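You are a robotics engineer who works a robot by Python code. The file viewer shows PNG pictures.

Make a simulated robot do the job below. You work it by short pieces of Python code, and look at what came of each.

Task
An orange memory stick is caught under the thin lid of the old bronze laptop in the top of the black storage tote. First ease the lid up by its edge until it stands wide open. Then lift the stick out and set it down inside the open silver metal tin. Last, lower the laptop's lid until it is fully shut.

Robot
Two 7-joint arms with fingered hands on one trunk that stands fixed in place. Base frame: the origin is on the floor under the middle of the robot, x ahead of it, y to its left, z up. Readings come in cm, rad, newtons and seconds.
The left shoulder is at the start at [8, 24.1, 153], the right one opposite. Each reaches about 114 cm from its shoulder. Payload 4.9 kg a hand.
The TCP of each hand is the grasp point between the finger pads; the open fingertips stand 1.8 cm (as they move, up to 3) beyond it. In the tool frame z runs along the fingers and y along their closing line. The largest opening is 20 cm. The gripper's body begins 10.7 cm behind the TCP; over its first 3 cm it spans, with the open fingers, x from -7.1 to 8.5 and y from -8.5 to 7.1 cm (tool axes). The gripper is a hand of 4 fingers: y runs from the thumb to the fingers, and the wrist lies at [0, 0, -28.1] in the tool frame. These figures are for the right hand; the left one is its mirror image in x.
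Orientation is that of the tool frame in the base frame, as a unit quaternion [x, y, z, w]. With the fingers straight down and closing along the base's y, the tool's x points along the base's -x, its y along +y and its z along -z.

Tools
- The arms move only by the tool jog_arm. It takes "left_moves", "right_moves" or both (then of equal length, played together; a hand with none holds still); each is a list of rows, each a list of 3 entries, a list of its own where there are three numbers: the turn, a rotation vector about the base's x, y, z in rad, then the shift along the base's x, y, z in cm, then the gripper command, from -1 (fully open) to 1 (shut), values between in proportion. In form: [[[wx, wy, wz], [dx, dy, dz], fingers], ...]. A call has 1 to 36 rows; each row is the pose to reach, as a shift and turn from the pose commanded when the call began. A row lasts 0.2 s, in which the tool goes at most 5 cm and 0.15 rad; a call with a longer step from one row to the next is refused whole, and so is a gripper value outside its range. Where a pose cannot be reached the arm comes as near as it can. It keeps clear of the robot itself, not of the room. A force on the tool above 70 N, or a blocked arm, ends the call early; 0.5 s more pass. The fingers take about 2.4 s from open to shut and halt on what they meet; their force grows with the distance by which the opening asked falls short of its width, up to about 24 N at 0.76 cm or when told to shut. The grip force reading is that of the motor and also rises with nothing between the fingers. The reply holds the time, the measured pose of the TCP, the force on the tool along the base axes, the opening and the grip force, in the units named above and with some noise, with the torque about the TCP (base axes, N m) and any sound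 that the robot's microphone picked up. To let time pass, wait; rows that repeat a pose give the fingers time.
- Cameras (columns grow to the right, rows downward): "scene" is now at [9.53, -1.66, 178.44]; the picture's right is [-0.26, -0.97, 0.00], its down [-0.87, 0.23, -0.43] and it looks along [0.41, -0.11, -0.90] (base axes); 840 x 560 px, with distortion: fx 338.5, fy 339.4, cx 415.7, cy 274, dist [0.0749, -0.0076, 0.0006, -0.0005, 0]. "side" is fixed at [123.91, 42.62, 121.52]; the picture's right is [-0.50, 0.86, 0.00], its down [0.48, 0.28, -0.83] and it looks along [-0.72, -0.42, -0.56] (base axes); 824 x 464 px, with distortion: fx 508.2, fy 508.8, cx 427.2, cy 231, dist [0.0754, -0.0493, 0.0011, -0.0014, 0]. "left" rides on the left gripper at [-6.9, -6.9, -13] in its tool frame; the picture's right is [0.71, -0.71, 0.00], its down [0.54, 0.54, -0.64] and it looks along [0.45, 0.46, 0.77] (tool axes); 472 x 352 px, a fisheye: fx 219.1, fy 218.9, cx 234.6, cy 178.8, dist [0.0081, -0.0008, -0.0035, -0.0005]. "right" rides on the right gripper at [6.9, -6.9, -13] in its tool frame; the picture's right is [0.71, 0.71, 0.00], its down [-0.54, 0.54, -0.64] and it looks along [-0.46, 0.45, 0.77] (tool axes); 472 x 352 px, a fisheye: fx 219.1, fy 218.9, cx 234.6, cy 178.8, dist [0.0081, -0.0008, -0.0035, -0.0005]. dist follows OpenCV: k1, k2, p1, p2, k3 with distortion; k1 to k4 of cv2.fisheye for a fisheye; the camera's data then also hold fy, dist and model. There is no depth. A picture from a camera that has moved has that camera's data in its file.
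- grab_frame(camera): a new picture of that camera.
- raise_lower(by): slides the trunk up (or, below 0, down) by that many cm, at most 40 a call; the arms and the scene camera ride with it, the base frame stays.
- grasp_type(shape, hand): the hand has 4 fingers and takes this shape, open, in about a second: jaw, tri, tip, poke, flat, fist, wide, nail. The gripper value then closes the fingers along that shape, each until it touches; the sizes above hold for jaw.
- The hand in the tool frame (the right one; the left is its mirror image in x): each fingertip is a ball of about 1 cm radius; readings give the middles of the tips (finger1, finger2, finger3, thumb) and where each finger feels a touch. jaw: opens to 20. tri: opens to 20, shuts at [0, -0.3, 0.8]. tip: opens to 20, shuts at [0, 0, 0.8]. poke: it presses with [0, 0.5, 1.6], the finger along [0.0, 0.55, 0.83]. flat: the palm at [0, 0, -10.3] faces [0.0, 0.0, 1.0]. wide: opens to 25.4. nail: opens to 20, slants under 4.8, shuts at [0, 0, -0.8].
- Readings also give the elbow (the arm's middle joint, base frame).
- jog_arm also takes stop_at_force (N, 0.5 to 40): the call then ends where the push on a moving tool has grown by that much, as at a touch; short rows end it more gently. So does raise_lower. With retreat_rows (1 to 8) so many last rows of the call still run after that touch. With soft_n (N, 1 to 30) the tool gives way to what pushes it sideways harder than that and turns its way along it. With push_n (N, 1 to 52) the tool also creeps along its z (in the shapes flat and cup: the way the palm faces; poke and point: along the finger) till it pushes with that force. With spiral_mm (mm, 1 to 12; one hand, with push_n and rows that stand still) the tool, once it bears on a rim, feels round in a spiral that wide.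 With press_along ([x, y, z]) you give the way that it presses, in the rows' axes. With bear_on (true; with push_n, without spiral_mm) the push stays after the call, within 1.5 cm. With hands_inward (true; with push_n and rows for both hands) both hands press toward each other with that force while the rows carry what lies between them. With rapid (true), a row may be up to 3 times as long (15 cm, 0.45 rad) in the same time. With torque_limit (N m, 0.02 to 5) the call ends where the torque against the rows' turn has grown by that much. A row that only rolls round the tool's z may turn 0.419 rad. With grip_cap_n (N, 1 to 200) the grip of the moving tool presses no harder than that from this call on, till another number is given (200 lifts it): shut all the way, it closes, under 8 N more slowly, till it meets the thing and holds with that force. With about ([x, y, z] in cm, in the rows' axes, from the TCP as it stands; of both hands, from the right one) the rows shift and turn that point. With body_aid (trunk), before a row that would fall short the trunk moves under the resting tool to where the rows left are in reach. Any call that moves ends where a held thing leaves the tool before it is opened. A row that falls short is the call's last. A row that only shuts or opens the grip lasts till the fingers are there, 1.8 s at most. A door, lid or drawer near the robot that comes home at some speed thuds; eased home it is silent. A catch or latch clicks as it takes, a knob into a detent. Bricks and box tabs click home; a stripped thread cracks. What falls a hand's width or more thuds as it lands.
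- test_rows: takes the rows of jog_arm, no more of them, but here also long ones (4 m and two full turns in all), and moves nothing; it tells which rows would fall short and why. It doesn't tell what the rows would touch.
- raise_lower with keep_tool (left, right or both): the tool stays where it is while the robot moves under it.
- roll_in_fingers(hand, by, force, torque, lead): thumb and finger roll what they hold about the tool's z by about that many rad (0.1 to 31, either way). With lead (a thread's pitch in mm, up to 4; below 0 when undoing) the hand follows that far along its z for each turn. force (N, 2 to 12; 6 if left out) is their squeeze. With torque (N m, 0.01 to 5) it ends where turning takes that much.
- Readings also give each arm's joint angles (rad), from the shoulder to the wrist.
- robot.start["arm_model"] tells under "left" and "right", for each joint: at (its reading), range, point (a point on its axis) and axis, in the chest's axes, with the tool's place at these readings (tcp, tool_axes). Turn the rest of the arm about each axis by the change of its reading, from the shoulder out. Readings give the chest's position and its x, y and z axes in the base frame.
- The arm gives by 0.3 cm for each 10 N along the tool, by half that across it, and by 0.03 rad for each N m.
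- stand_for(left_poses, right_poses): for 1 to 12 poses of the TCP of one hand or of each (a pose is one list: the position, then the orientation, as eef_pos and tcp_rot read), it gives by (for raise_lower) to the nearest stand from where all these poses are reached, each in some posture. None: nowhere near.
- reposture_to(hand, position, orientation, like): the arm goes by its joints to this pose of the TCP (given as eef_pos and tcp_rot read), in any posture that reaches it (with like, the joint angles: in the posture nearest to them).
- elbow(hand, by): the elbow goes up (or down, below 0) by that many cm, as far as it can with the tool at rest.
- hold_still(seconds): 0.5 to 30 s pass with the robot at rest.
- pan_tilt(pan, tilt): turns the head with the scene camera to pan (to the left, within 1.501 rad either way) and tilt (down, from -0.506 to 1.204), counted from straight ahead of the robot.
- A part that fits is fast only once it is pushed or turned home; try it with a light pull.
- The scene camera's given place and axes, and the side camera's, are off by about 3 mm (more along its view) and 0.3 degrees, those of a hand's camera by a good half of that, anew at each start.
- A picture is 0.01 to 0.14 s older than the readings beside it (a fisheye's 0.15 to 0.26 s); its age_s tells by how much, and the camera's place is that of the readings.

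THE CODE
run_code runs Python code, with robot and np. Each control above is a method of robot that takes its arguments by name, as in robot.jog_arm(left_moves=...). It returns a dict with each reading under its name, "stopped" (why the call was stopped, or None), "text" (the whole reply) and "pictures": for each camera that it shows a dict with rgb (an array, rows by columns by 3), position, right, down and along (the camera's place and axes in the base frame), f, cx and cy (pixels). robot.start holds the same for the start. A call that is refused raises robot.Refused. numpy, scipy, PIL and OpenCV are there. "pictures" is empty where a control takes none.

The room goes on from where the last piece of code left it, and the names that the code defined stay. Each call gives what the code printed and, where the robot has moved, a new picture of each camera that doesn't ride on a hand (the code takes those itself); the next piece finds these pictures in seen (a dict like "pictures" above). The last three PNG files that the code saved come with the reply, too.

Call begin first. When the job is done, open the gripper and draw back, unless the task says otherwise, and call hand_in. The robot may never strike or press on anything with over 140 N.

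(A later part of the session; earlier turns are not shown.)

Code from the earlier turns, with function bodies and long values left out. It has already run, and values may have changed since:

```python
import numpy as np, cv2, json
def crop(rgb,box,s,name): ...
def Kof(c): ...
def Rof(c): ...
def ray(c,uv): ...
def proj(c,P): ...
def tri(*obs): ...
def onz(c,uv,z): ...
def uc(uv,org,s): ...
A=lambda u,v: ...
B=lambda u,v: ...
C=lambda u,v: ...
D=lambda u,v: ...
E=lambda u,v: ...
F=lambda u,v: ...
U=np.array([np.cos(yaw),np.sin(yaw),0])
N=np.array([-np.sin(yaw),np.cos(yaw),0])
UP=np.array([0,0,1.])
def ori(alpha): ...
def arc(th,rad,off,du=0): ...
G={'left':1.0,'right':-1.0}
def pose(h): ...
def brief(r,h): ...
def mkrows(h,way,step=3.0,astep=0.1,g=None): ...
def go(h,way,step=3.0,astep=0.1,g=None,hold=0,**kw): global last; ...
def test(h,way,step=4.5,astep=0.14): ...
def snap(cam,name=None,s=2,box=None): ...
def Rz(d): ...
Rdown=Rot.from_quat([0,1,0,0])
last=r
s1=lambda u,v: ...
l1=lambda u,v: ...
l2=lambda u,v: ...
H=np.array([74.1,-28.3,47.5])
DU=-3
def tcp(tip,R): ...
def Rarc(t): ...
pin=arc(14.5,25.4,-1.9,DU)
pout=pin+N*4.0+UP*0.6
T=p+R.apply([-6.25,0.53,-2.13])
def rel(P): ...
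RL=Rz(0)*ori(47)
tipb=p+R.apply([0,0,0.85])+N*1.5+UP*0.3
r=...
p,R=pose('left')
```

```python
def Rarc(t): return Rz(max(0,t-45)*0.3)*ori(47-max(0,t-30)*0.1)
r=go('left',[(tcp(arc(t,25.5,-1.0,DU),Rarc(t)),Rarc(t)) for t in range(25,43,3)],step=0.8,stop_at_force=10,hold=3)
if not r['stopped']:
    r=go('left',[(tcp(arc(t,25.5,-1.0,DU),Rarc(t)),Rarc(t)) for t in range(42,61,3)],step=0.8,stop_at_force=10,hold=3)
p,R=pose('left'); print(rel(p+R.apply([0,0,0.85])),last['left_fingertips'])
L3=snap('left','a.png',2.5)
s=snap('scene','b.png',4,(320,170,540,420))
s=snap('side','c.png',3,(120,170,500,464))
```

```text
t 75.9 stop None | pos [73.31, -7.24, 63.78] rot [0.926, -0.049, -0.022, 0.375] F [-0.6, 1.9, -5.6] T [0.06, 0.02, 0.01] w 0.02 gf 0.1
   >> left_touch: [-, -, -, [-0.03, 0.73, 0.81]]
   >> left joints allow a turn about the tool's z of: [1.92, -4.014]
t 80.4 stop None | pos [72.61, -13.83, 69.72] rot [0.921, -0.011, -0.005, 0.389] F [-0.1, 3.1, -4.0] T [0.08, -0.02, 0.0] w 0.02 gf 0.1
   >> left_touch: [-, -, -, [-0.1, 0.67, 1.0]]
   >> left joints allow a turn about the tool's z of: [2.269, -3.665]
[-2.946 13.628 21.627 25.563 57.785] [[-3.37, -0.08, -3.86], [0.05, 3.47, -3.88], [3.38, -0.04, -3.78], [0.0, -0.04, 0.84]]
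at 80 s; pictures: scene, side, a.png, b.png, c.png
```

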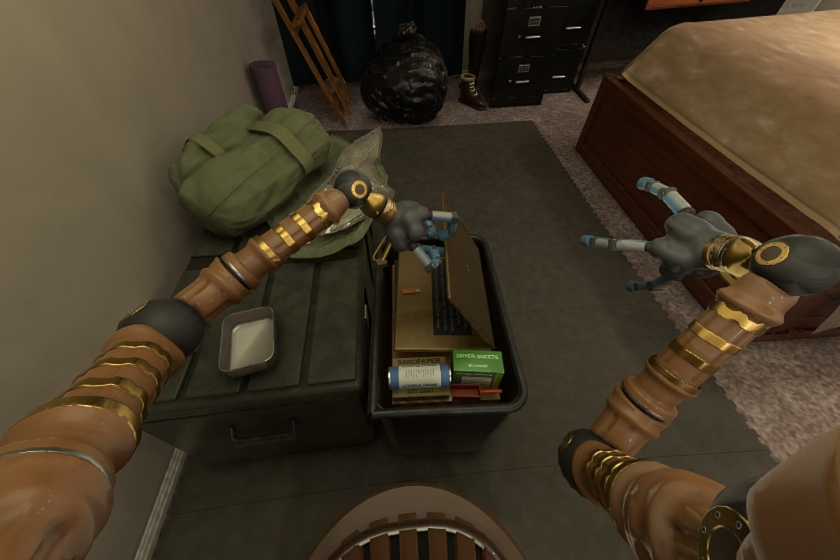

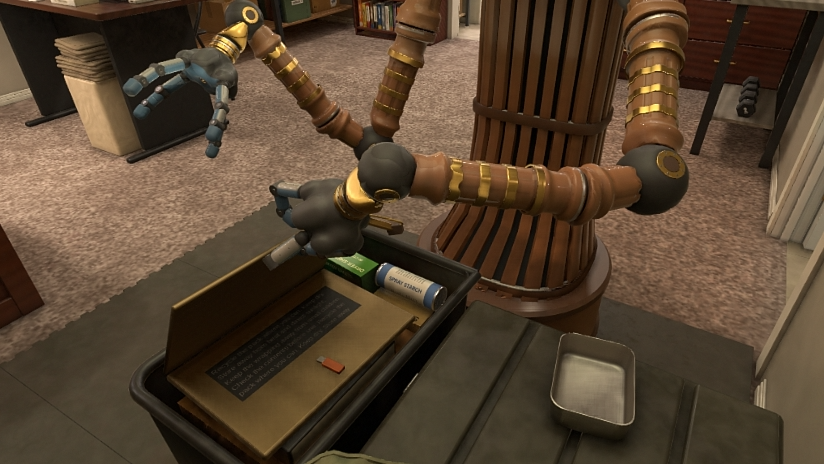

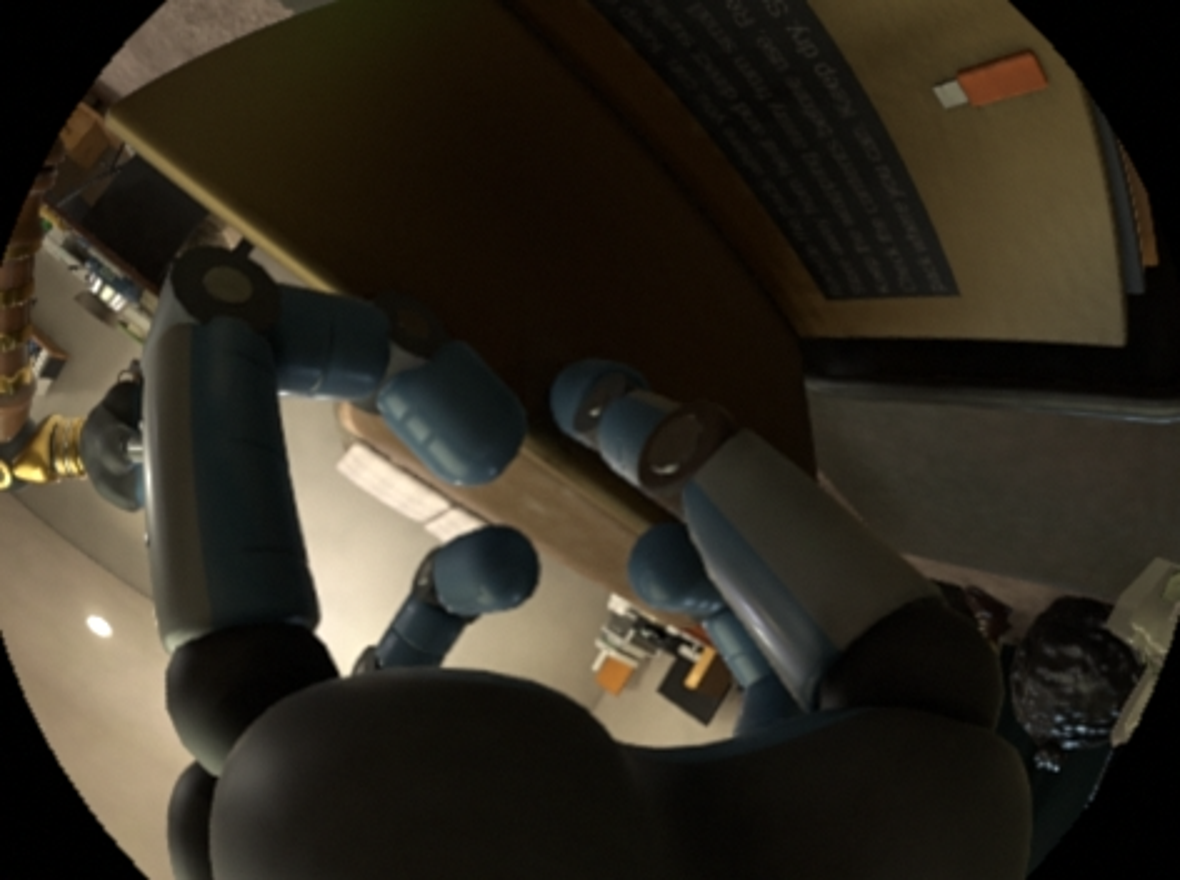

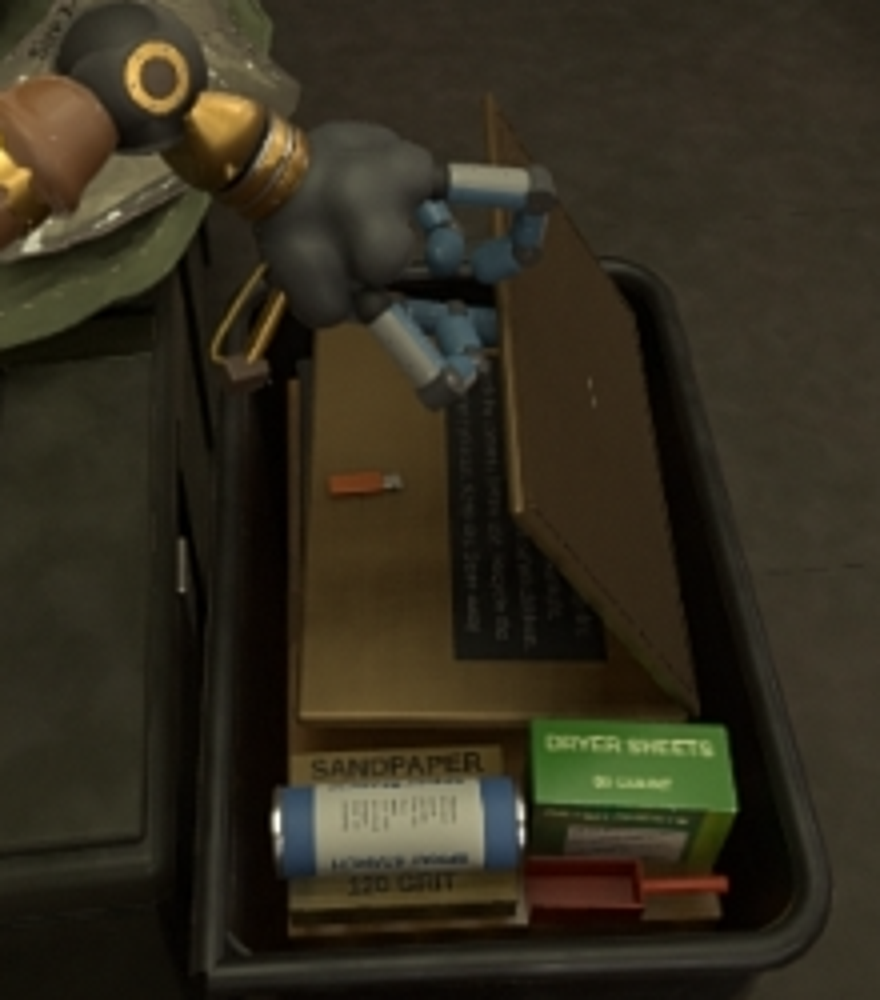

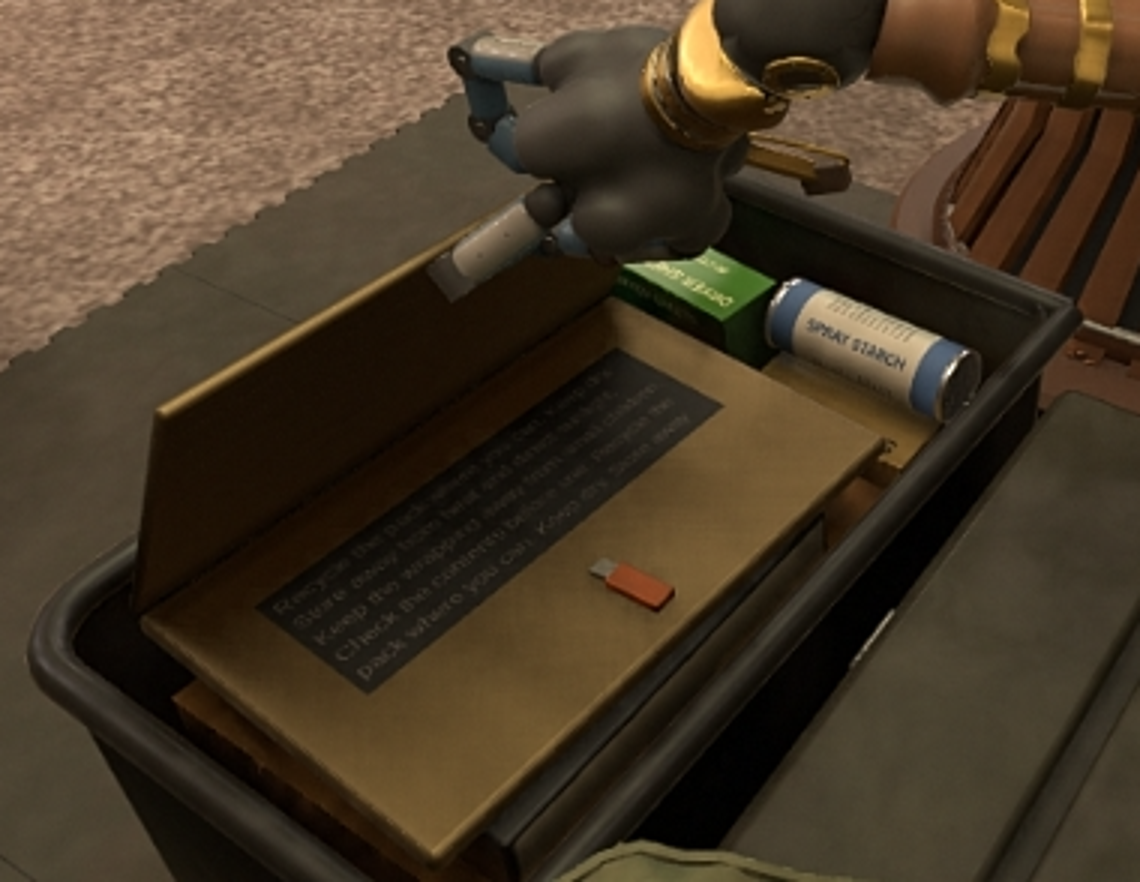

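```python
go('right',[([55,-72,82],None)])
r=go('left',[(tcp(arc(t,25.5,-1.0,DU),Rarc(t)),Rarc(t)) for t in range(63,79,3)],step=0.8,stop_at_force=8,hold=3)
if not r['stopped']:
    r=go('left',[(tcp(arc(t,25.5,-1.0,DU),Rarc(t)),Rarc(t)) for t in range(81,94,3)],step=0.8,stop_at_force=8,hold=3)
p,R=pose('left'); print(rel(p+R.apply([0,0,0.85])),last['left_fingertips'])
L3=snap('left','a.png',2.5)
s=snap('scene','b.png',4,(340,170,560,420))
s=snap('side','c.png',3,(100,150,480,464))
```

```text
t 82.2 stop None | pos [54.94, -72.02, 82.09] rot [0.002, 0.887, 0.0, 0.462] F [-0.1, 0.2, -0.9] T [0.01, 0.01, 0.0] w 20.03 gf 0.0
   >> left_touch: [-, -, -, [-0.06, 0.73, 1.05]]
   >> right joints allow a turn about the tool's z of: [5.411, -0.873]
t 86.3 stop None | pos [71.76, -21.07, 72.88] rot [0.913, 0.029, 0.016, 0.407] F [0.6, 3.7, -1.6] T [0.02, 0.01, 0.0] w 0.02 gf 0.1
   >> left_touch: [-, -, -, [-0.14, 0.66, 1.24]]
   >> left joints allow a turn about the tool's z of: [2.443, -3.665]
t 89.9 stop None | pos [71.0, -27.64, 73.77] rot [0.906, 0.067, 0.028, 0.416] F [-0.8, 3.0, -1.2] T [0.05, 0.02, -0.03] w 0.02 gf 0.0
   >> left_touch: [-, -, -, [-0.61, -0.08, 1.91]]
   >> left joints allow a turn about the tool's z of: [2.618, -3.491]
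[-2.995 -0.293 25.716 25.717 90.652] [[-3.37, -0.08, -3.86], [0.05, 3.47, -3.88], [3.38, -0.04, -3.78], [-0.01, -0.04, 0.75]]
at 90 s; pictures: scene, side, a.png, b.png, c.png
```

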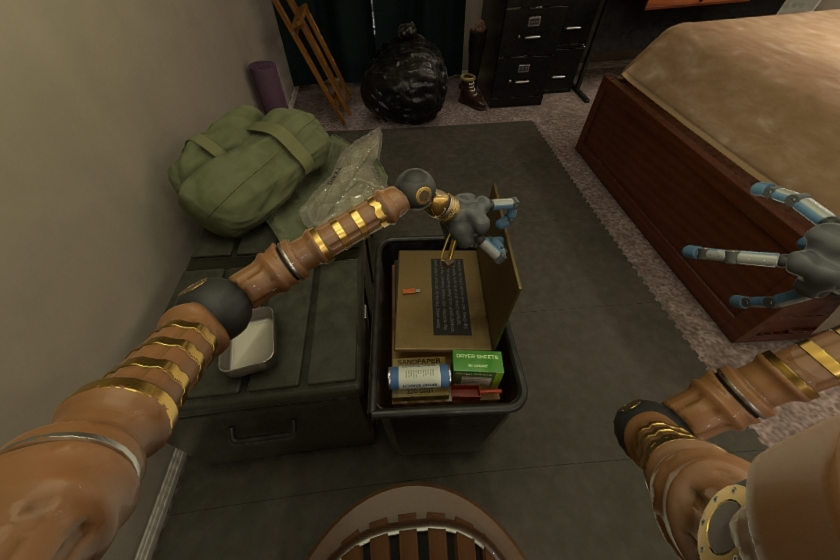

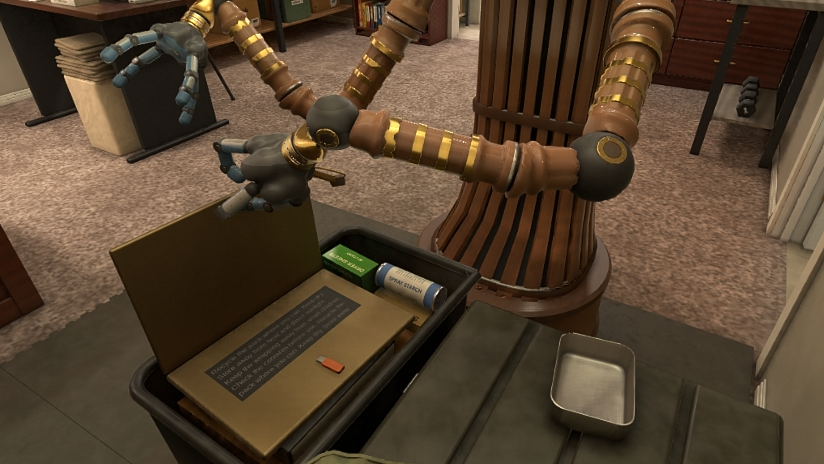

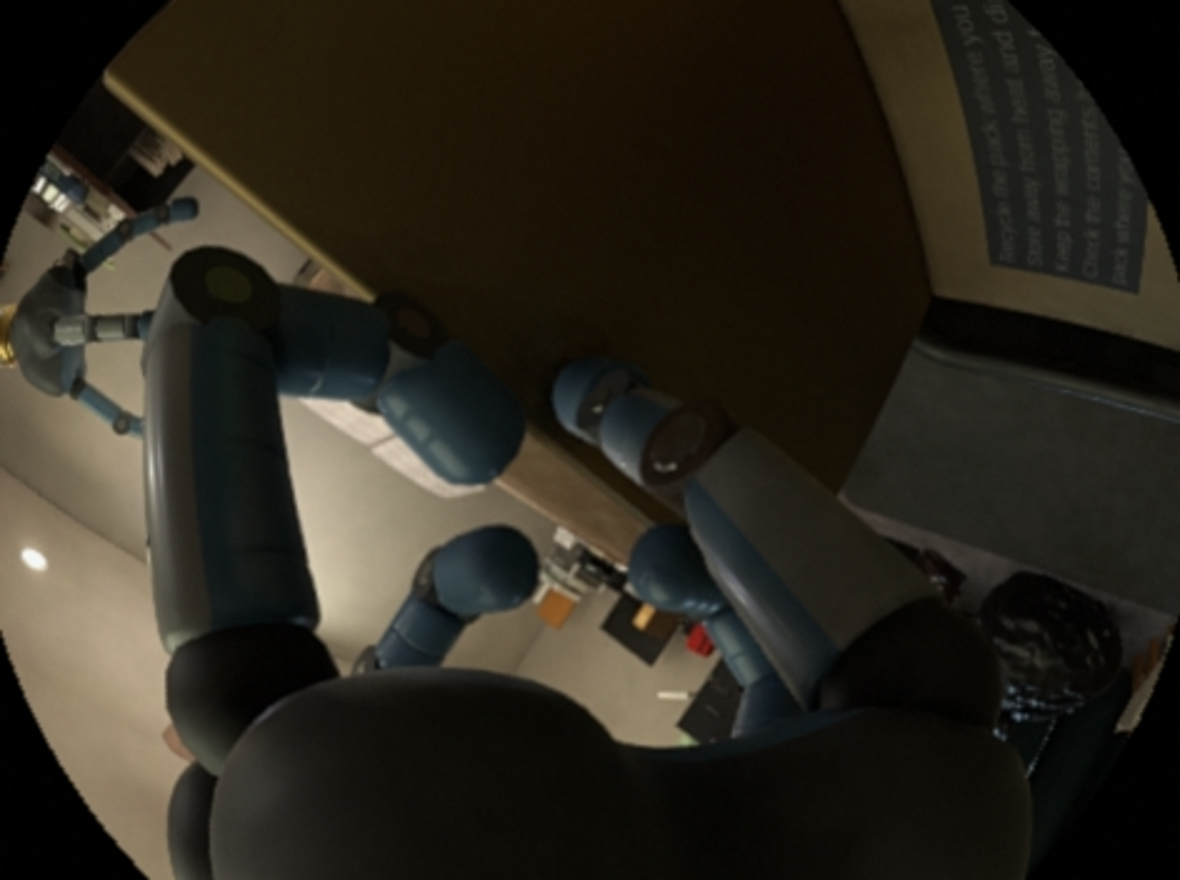

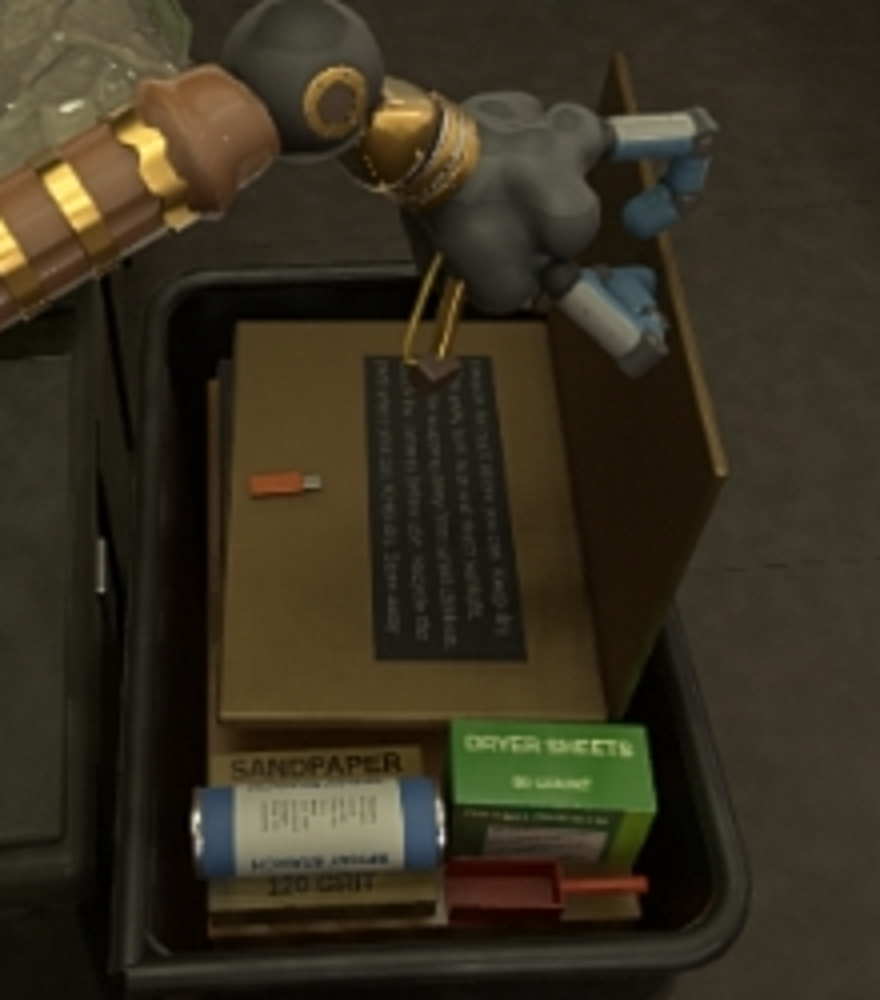

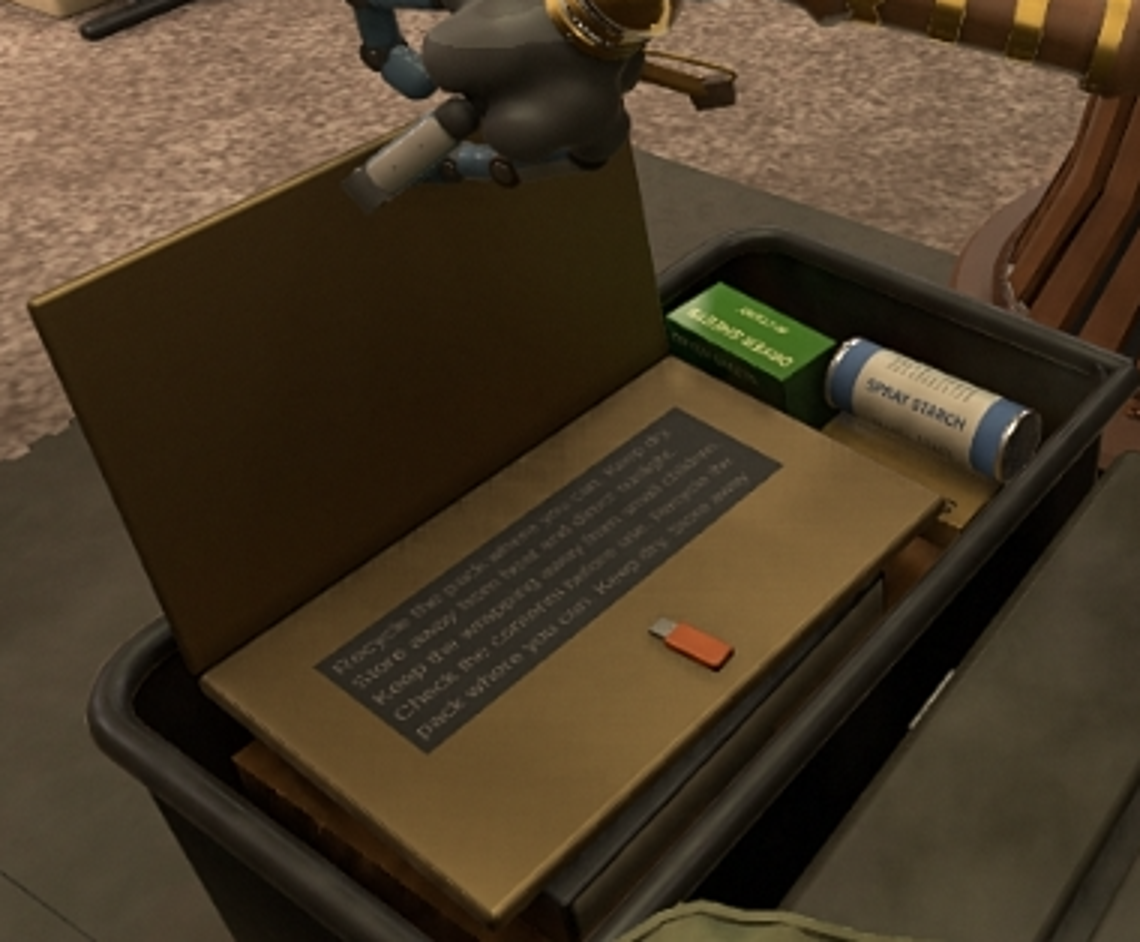

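```python
r=go('left',[(tcp(arc(t,25.4,-1.0,DU),Rarc(t)),Rarc(t)) for t in range(94,104,3)],step=0.5,stop_at_force=3,hold=3)
if not r['stopped']:
    r=go('left',[(tcp(arc(t,25.4,-1.0,DU),Rarc(t)),Rarc(t)) for t in range(106,113,3)],step=0.4,stop_at_force=3,hold=3)
p,R=pose('left'); print(rel(p+R.apply([0,0,0.85])),last['left_fingertips'])
s=snap('scene','b.png',4,(360,170,580,420))
s=snap('side','c.png',3,(60,150,480,464))
```

```text
t 91.6 stop stopped in row 6 (left hand): the force on the tool changed by as much as was asked; the commanded pose now lies on the row's line, as far along as the tool got | pos [70.86, -29.18, 73.56] rot [0.905, 0.074, 0.034, 0.417] F [1.0, 0.8, -0.2] T [0.03, 0.0, 0.0] w 0.02 gf 0.0
   >> left joints allow a turn about the tool's z of: [2.793, -3.491]
   >> stopped in row 6 (left hand): the force on the tool changed by as much as was asked; the commanded pose now lies on the row's line, as far along as the tool got
[-2.959 -1.837 25.508 25.574 94.119] [[-3.37, -0.08, -3.86], [0.05, 3.47, -3.88], [3.38, -0.04, -3.78], [-0.07, 0.01, 0.76]]
at 92 s; pictures: scene, side, b.png, c.png
```

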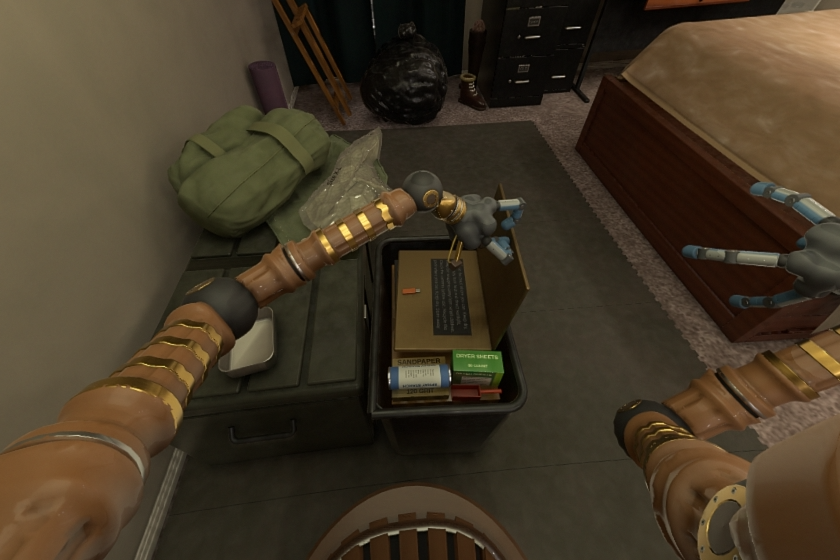

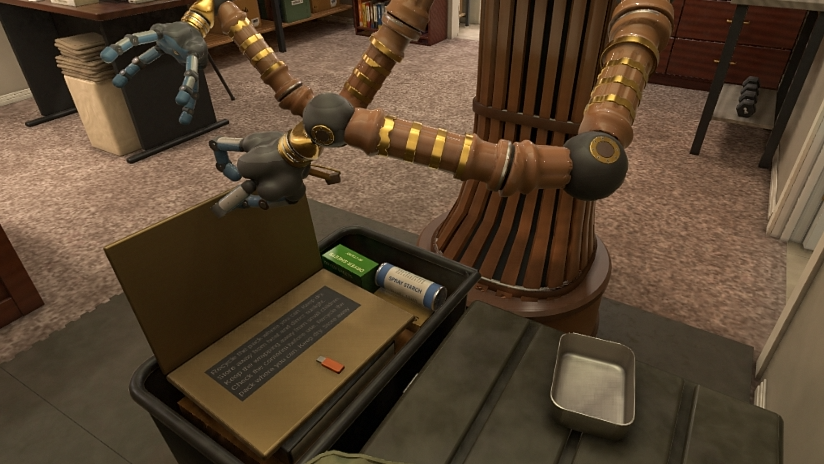

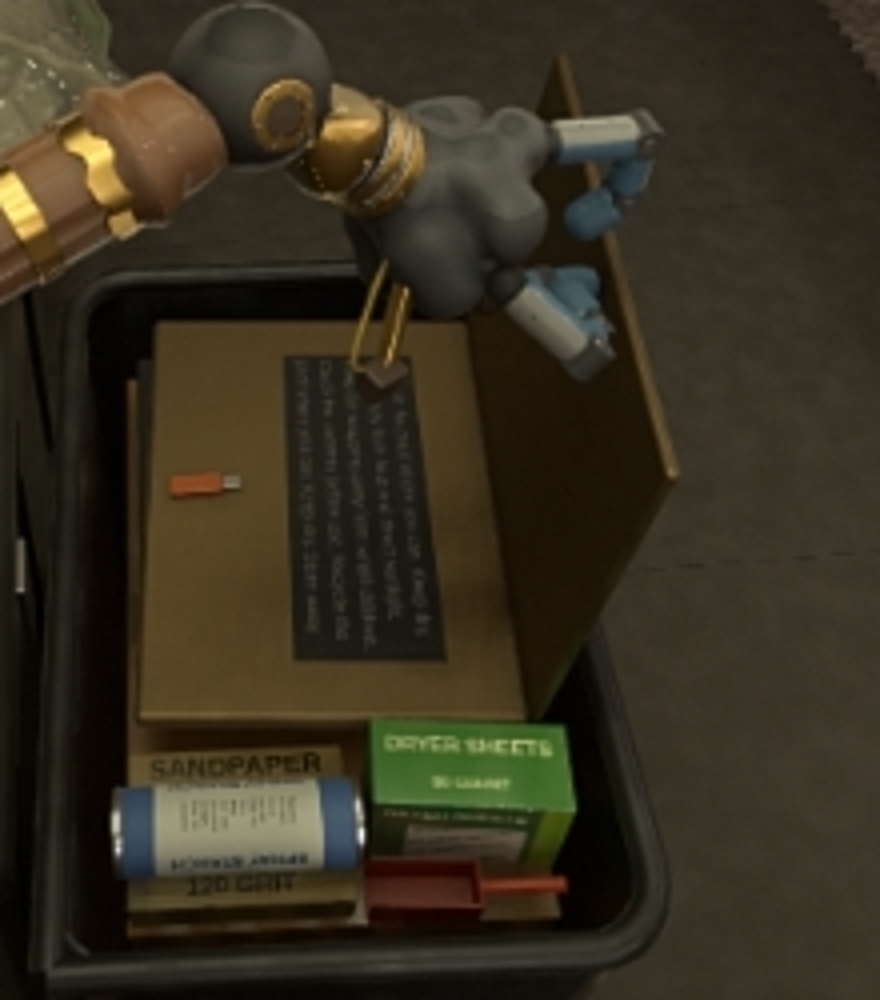

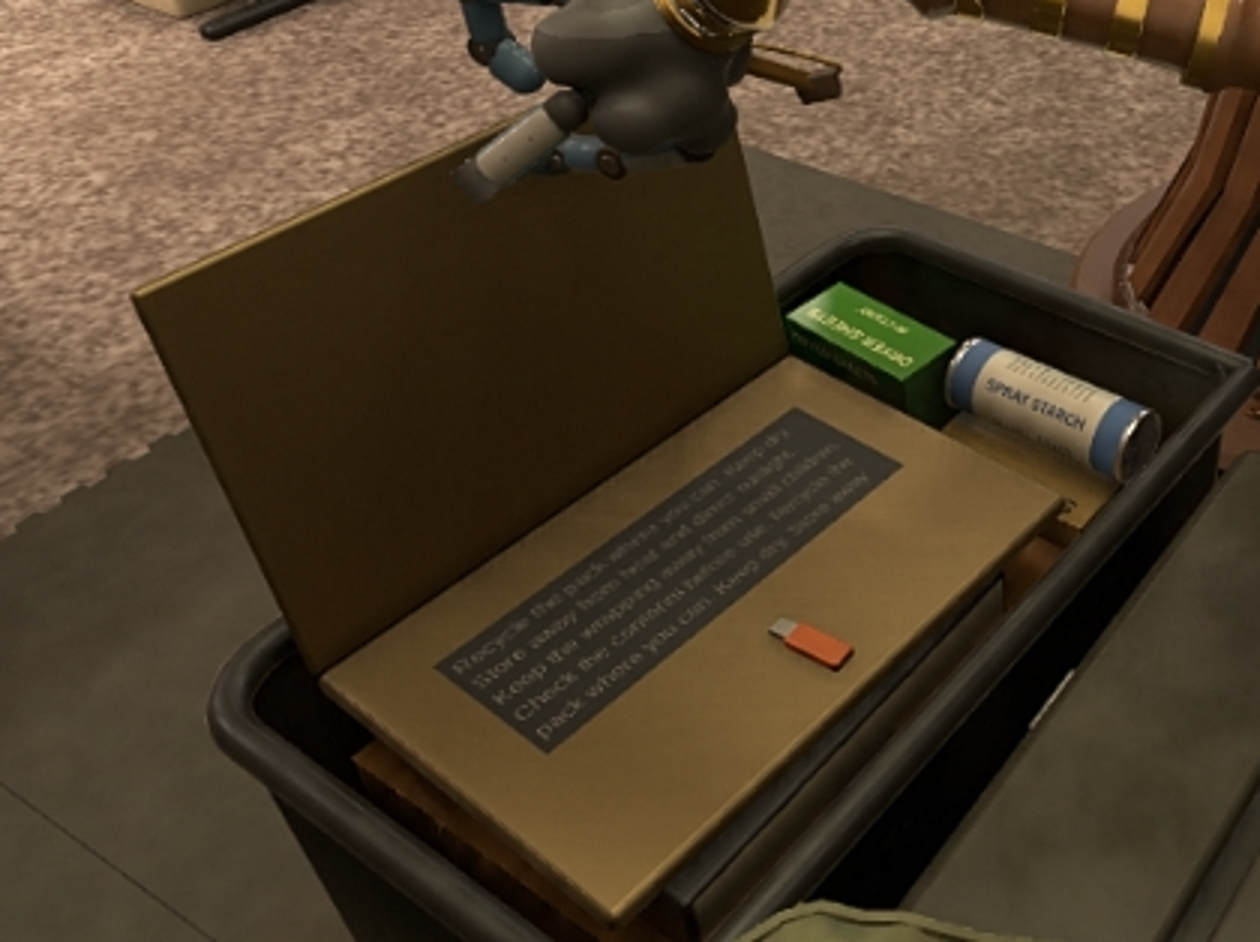

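```python
r=go('left',[(tcp(arc(t,25.4,-1.0,DU),Rarc(t)),Rarc(t)) for t in range(98,105,3)],step=0.35,stop_at_force=5.5,hold=3)
p,R=pose('left'); print(rel(p+R.apply([0,0,0.85])))
if not r['stopped']:
    r=go('left',[(tcp(arc(t,25.4,-1.0,DU),Rarc(t)),Rarc(t)) for t in range(106,113,3)],step=0.35,stop_at_force=4,hold=3)
p,R=pose('left'); print(rel(p+R.apply([0,0,0.85])),last['left_fingertips'])
s=snap('scene','b.png',4,(360,170,580,420))
s=snap('side','c.png',3,(60,150,480,464))
```

```text
t 94.5 stop None | pos [70.46, -32.26, 72.85] rot [0.901, 0.092, 0.043, 0.421] F [-1.0, 2.9, -0.2] T [0.04, 0.02, -0.05] w 0.02 gf 0.1
   >> left_touch: [-, -, -, [-0.58, -0.04, 1.89]]
   >> left joints allow a turn about the tool's z of: [2.793, -3.491]
[ -3.008  -4.94   24.805  25.292 101.264]
t 98.5 stop None | pos [70.09, -35.99, 72.03] rot [0.894, 0.11, 0.054, 0.43] F [-0.4, -0.7, 0.5] T [-0.01, 0.0, 0.01] w 0.02 gf 0.1
   >> left joints allow a turn about the tool's z of: [3.142, -3.491]
[ -2.955  -8.69   24.     25.525 109.906] [[-3.37, -0.08, -3.86], [0.05, 3.47, -3.88], [3.38, -0.04, -3.78], [0.01, -0.14, 0.89]]
at 99 s; pictures: scene, side, b.png, c.png
```

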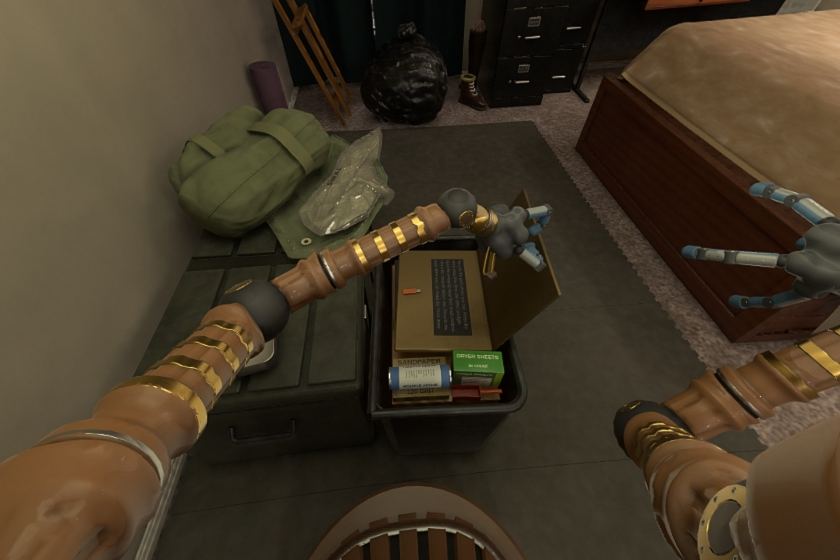

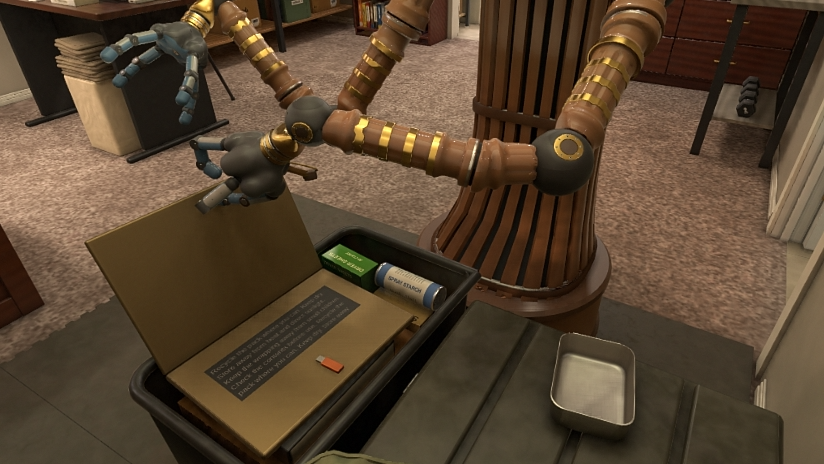

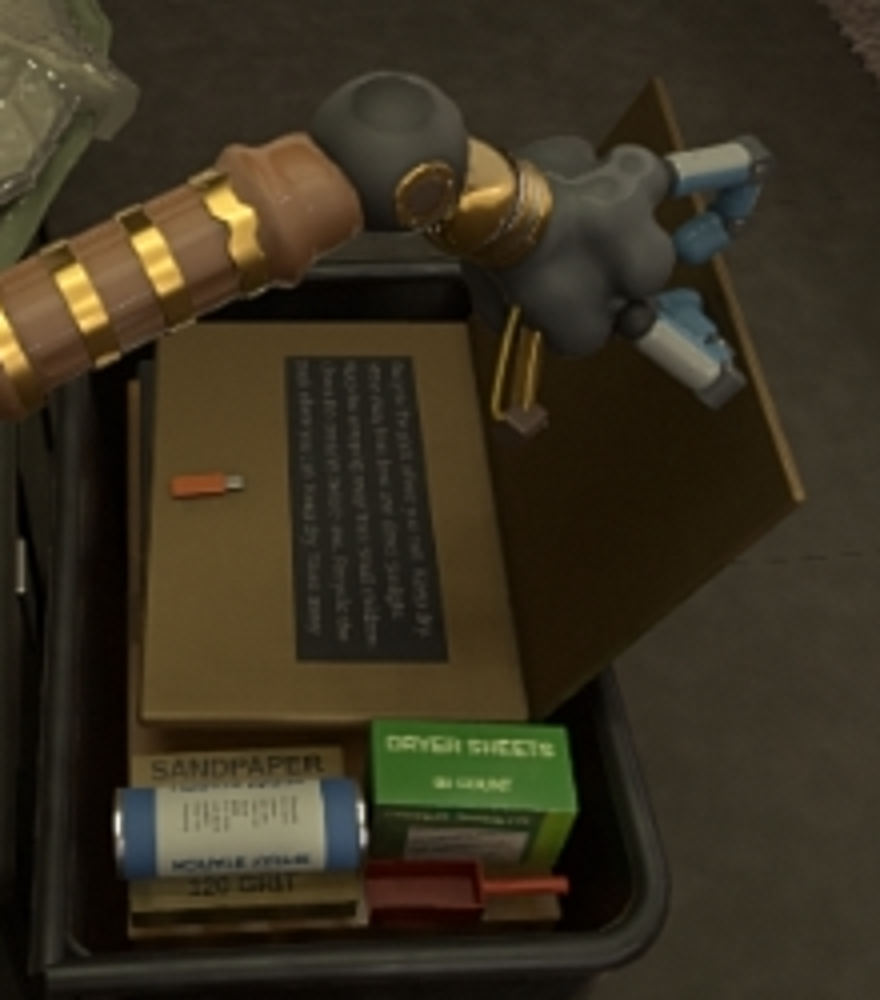

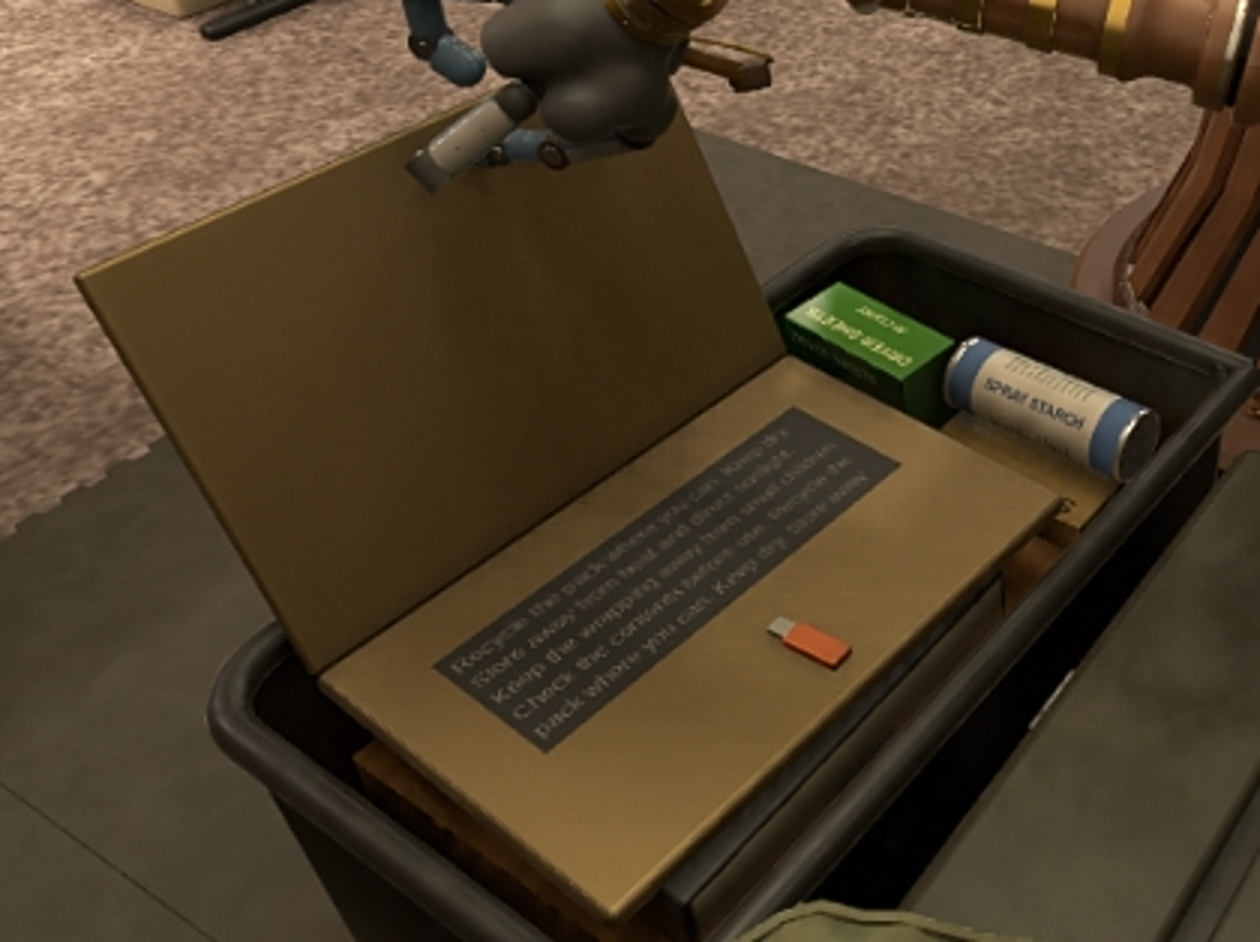

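```python
p,R=pose('left')
r=go('left',[(p+N*5+UP*2,R)],step=1.5)
RG=Rz(-90-2)*Rdown
test('left',[([74,-10,76],R),([75,-4,66],RG)])
r=go('left',[([74,-10,76],R),([75,-4,66],RG)],step=2.5,astep=0.1)
r=robot.grasp_type(shape='tip',hand='left'); last=r; G['left']=-1
r=go('left',[(None,None)],g=0.5,hold=2); print(r['left_fingertips'],r['left_elbow'],r['left_joint angles'])
L4=snap('left','a.png',3)
S4=snap('scene','b.png',4,(300,170,580,420))
SD4=snap('side','c.png',3,(60,150,520,464))
```

```text
t 99.8 stop None | pos [70.56, -30.92, 74.0] rot [0.894, 0.111, 0.055, 0.431] F [-0.2, 0.9, 0.6] T [0.0, -0.02, 0.01] w 0.02 gf 0.1
   >> left joints allow a turn about the tool's z of: [2.967, -3.491]
every row is in reach
left fingertips at the last pose, as now bent (base frame): [[74.8, -7.5, 69.8], [78.3, -4.2, 69.9], [75.0, -0.7, 69.7], [74.8, -4.1, 65.1]]
t 105.2 stop None | pos [74.88, -4.05, 66.01] rot [0.718, 0.696, 0.001, 0.001] F [0.2, -0.3, -0.2] T [0.04, -0.02, 0.01] w 0.02 gf 0.0
   >> left joints allow a turn about the tool's z of: [4.014, -2.269]
t 109.8 stop None | pos [74.89, -4.02, 66.02] rot [0.719, 0.695, 0.002, 0.001] F [-0.1, -0.4, 0.4] T [-0.03, -0.03, 0.0] w 4.94 gf 0.1
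   >> left joints allow a turn about the tool's z of: [4.014, -2.269]
[[-14.57, 0.06, -1.25], [-0.02, 3.36, 0.76], [14.37, 0.01, -1.07], [0.05, -3.48, 0.83]] [49.58, 28.99, 89.17] [0.215, 1.18, -1.295, 1.323, 1.114, -1.717, 0.983]
at 110 s; pictures: scene, side, a.png, b.png, c.png
```

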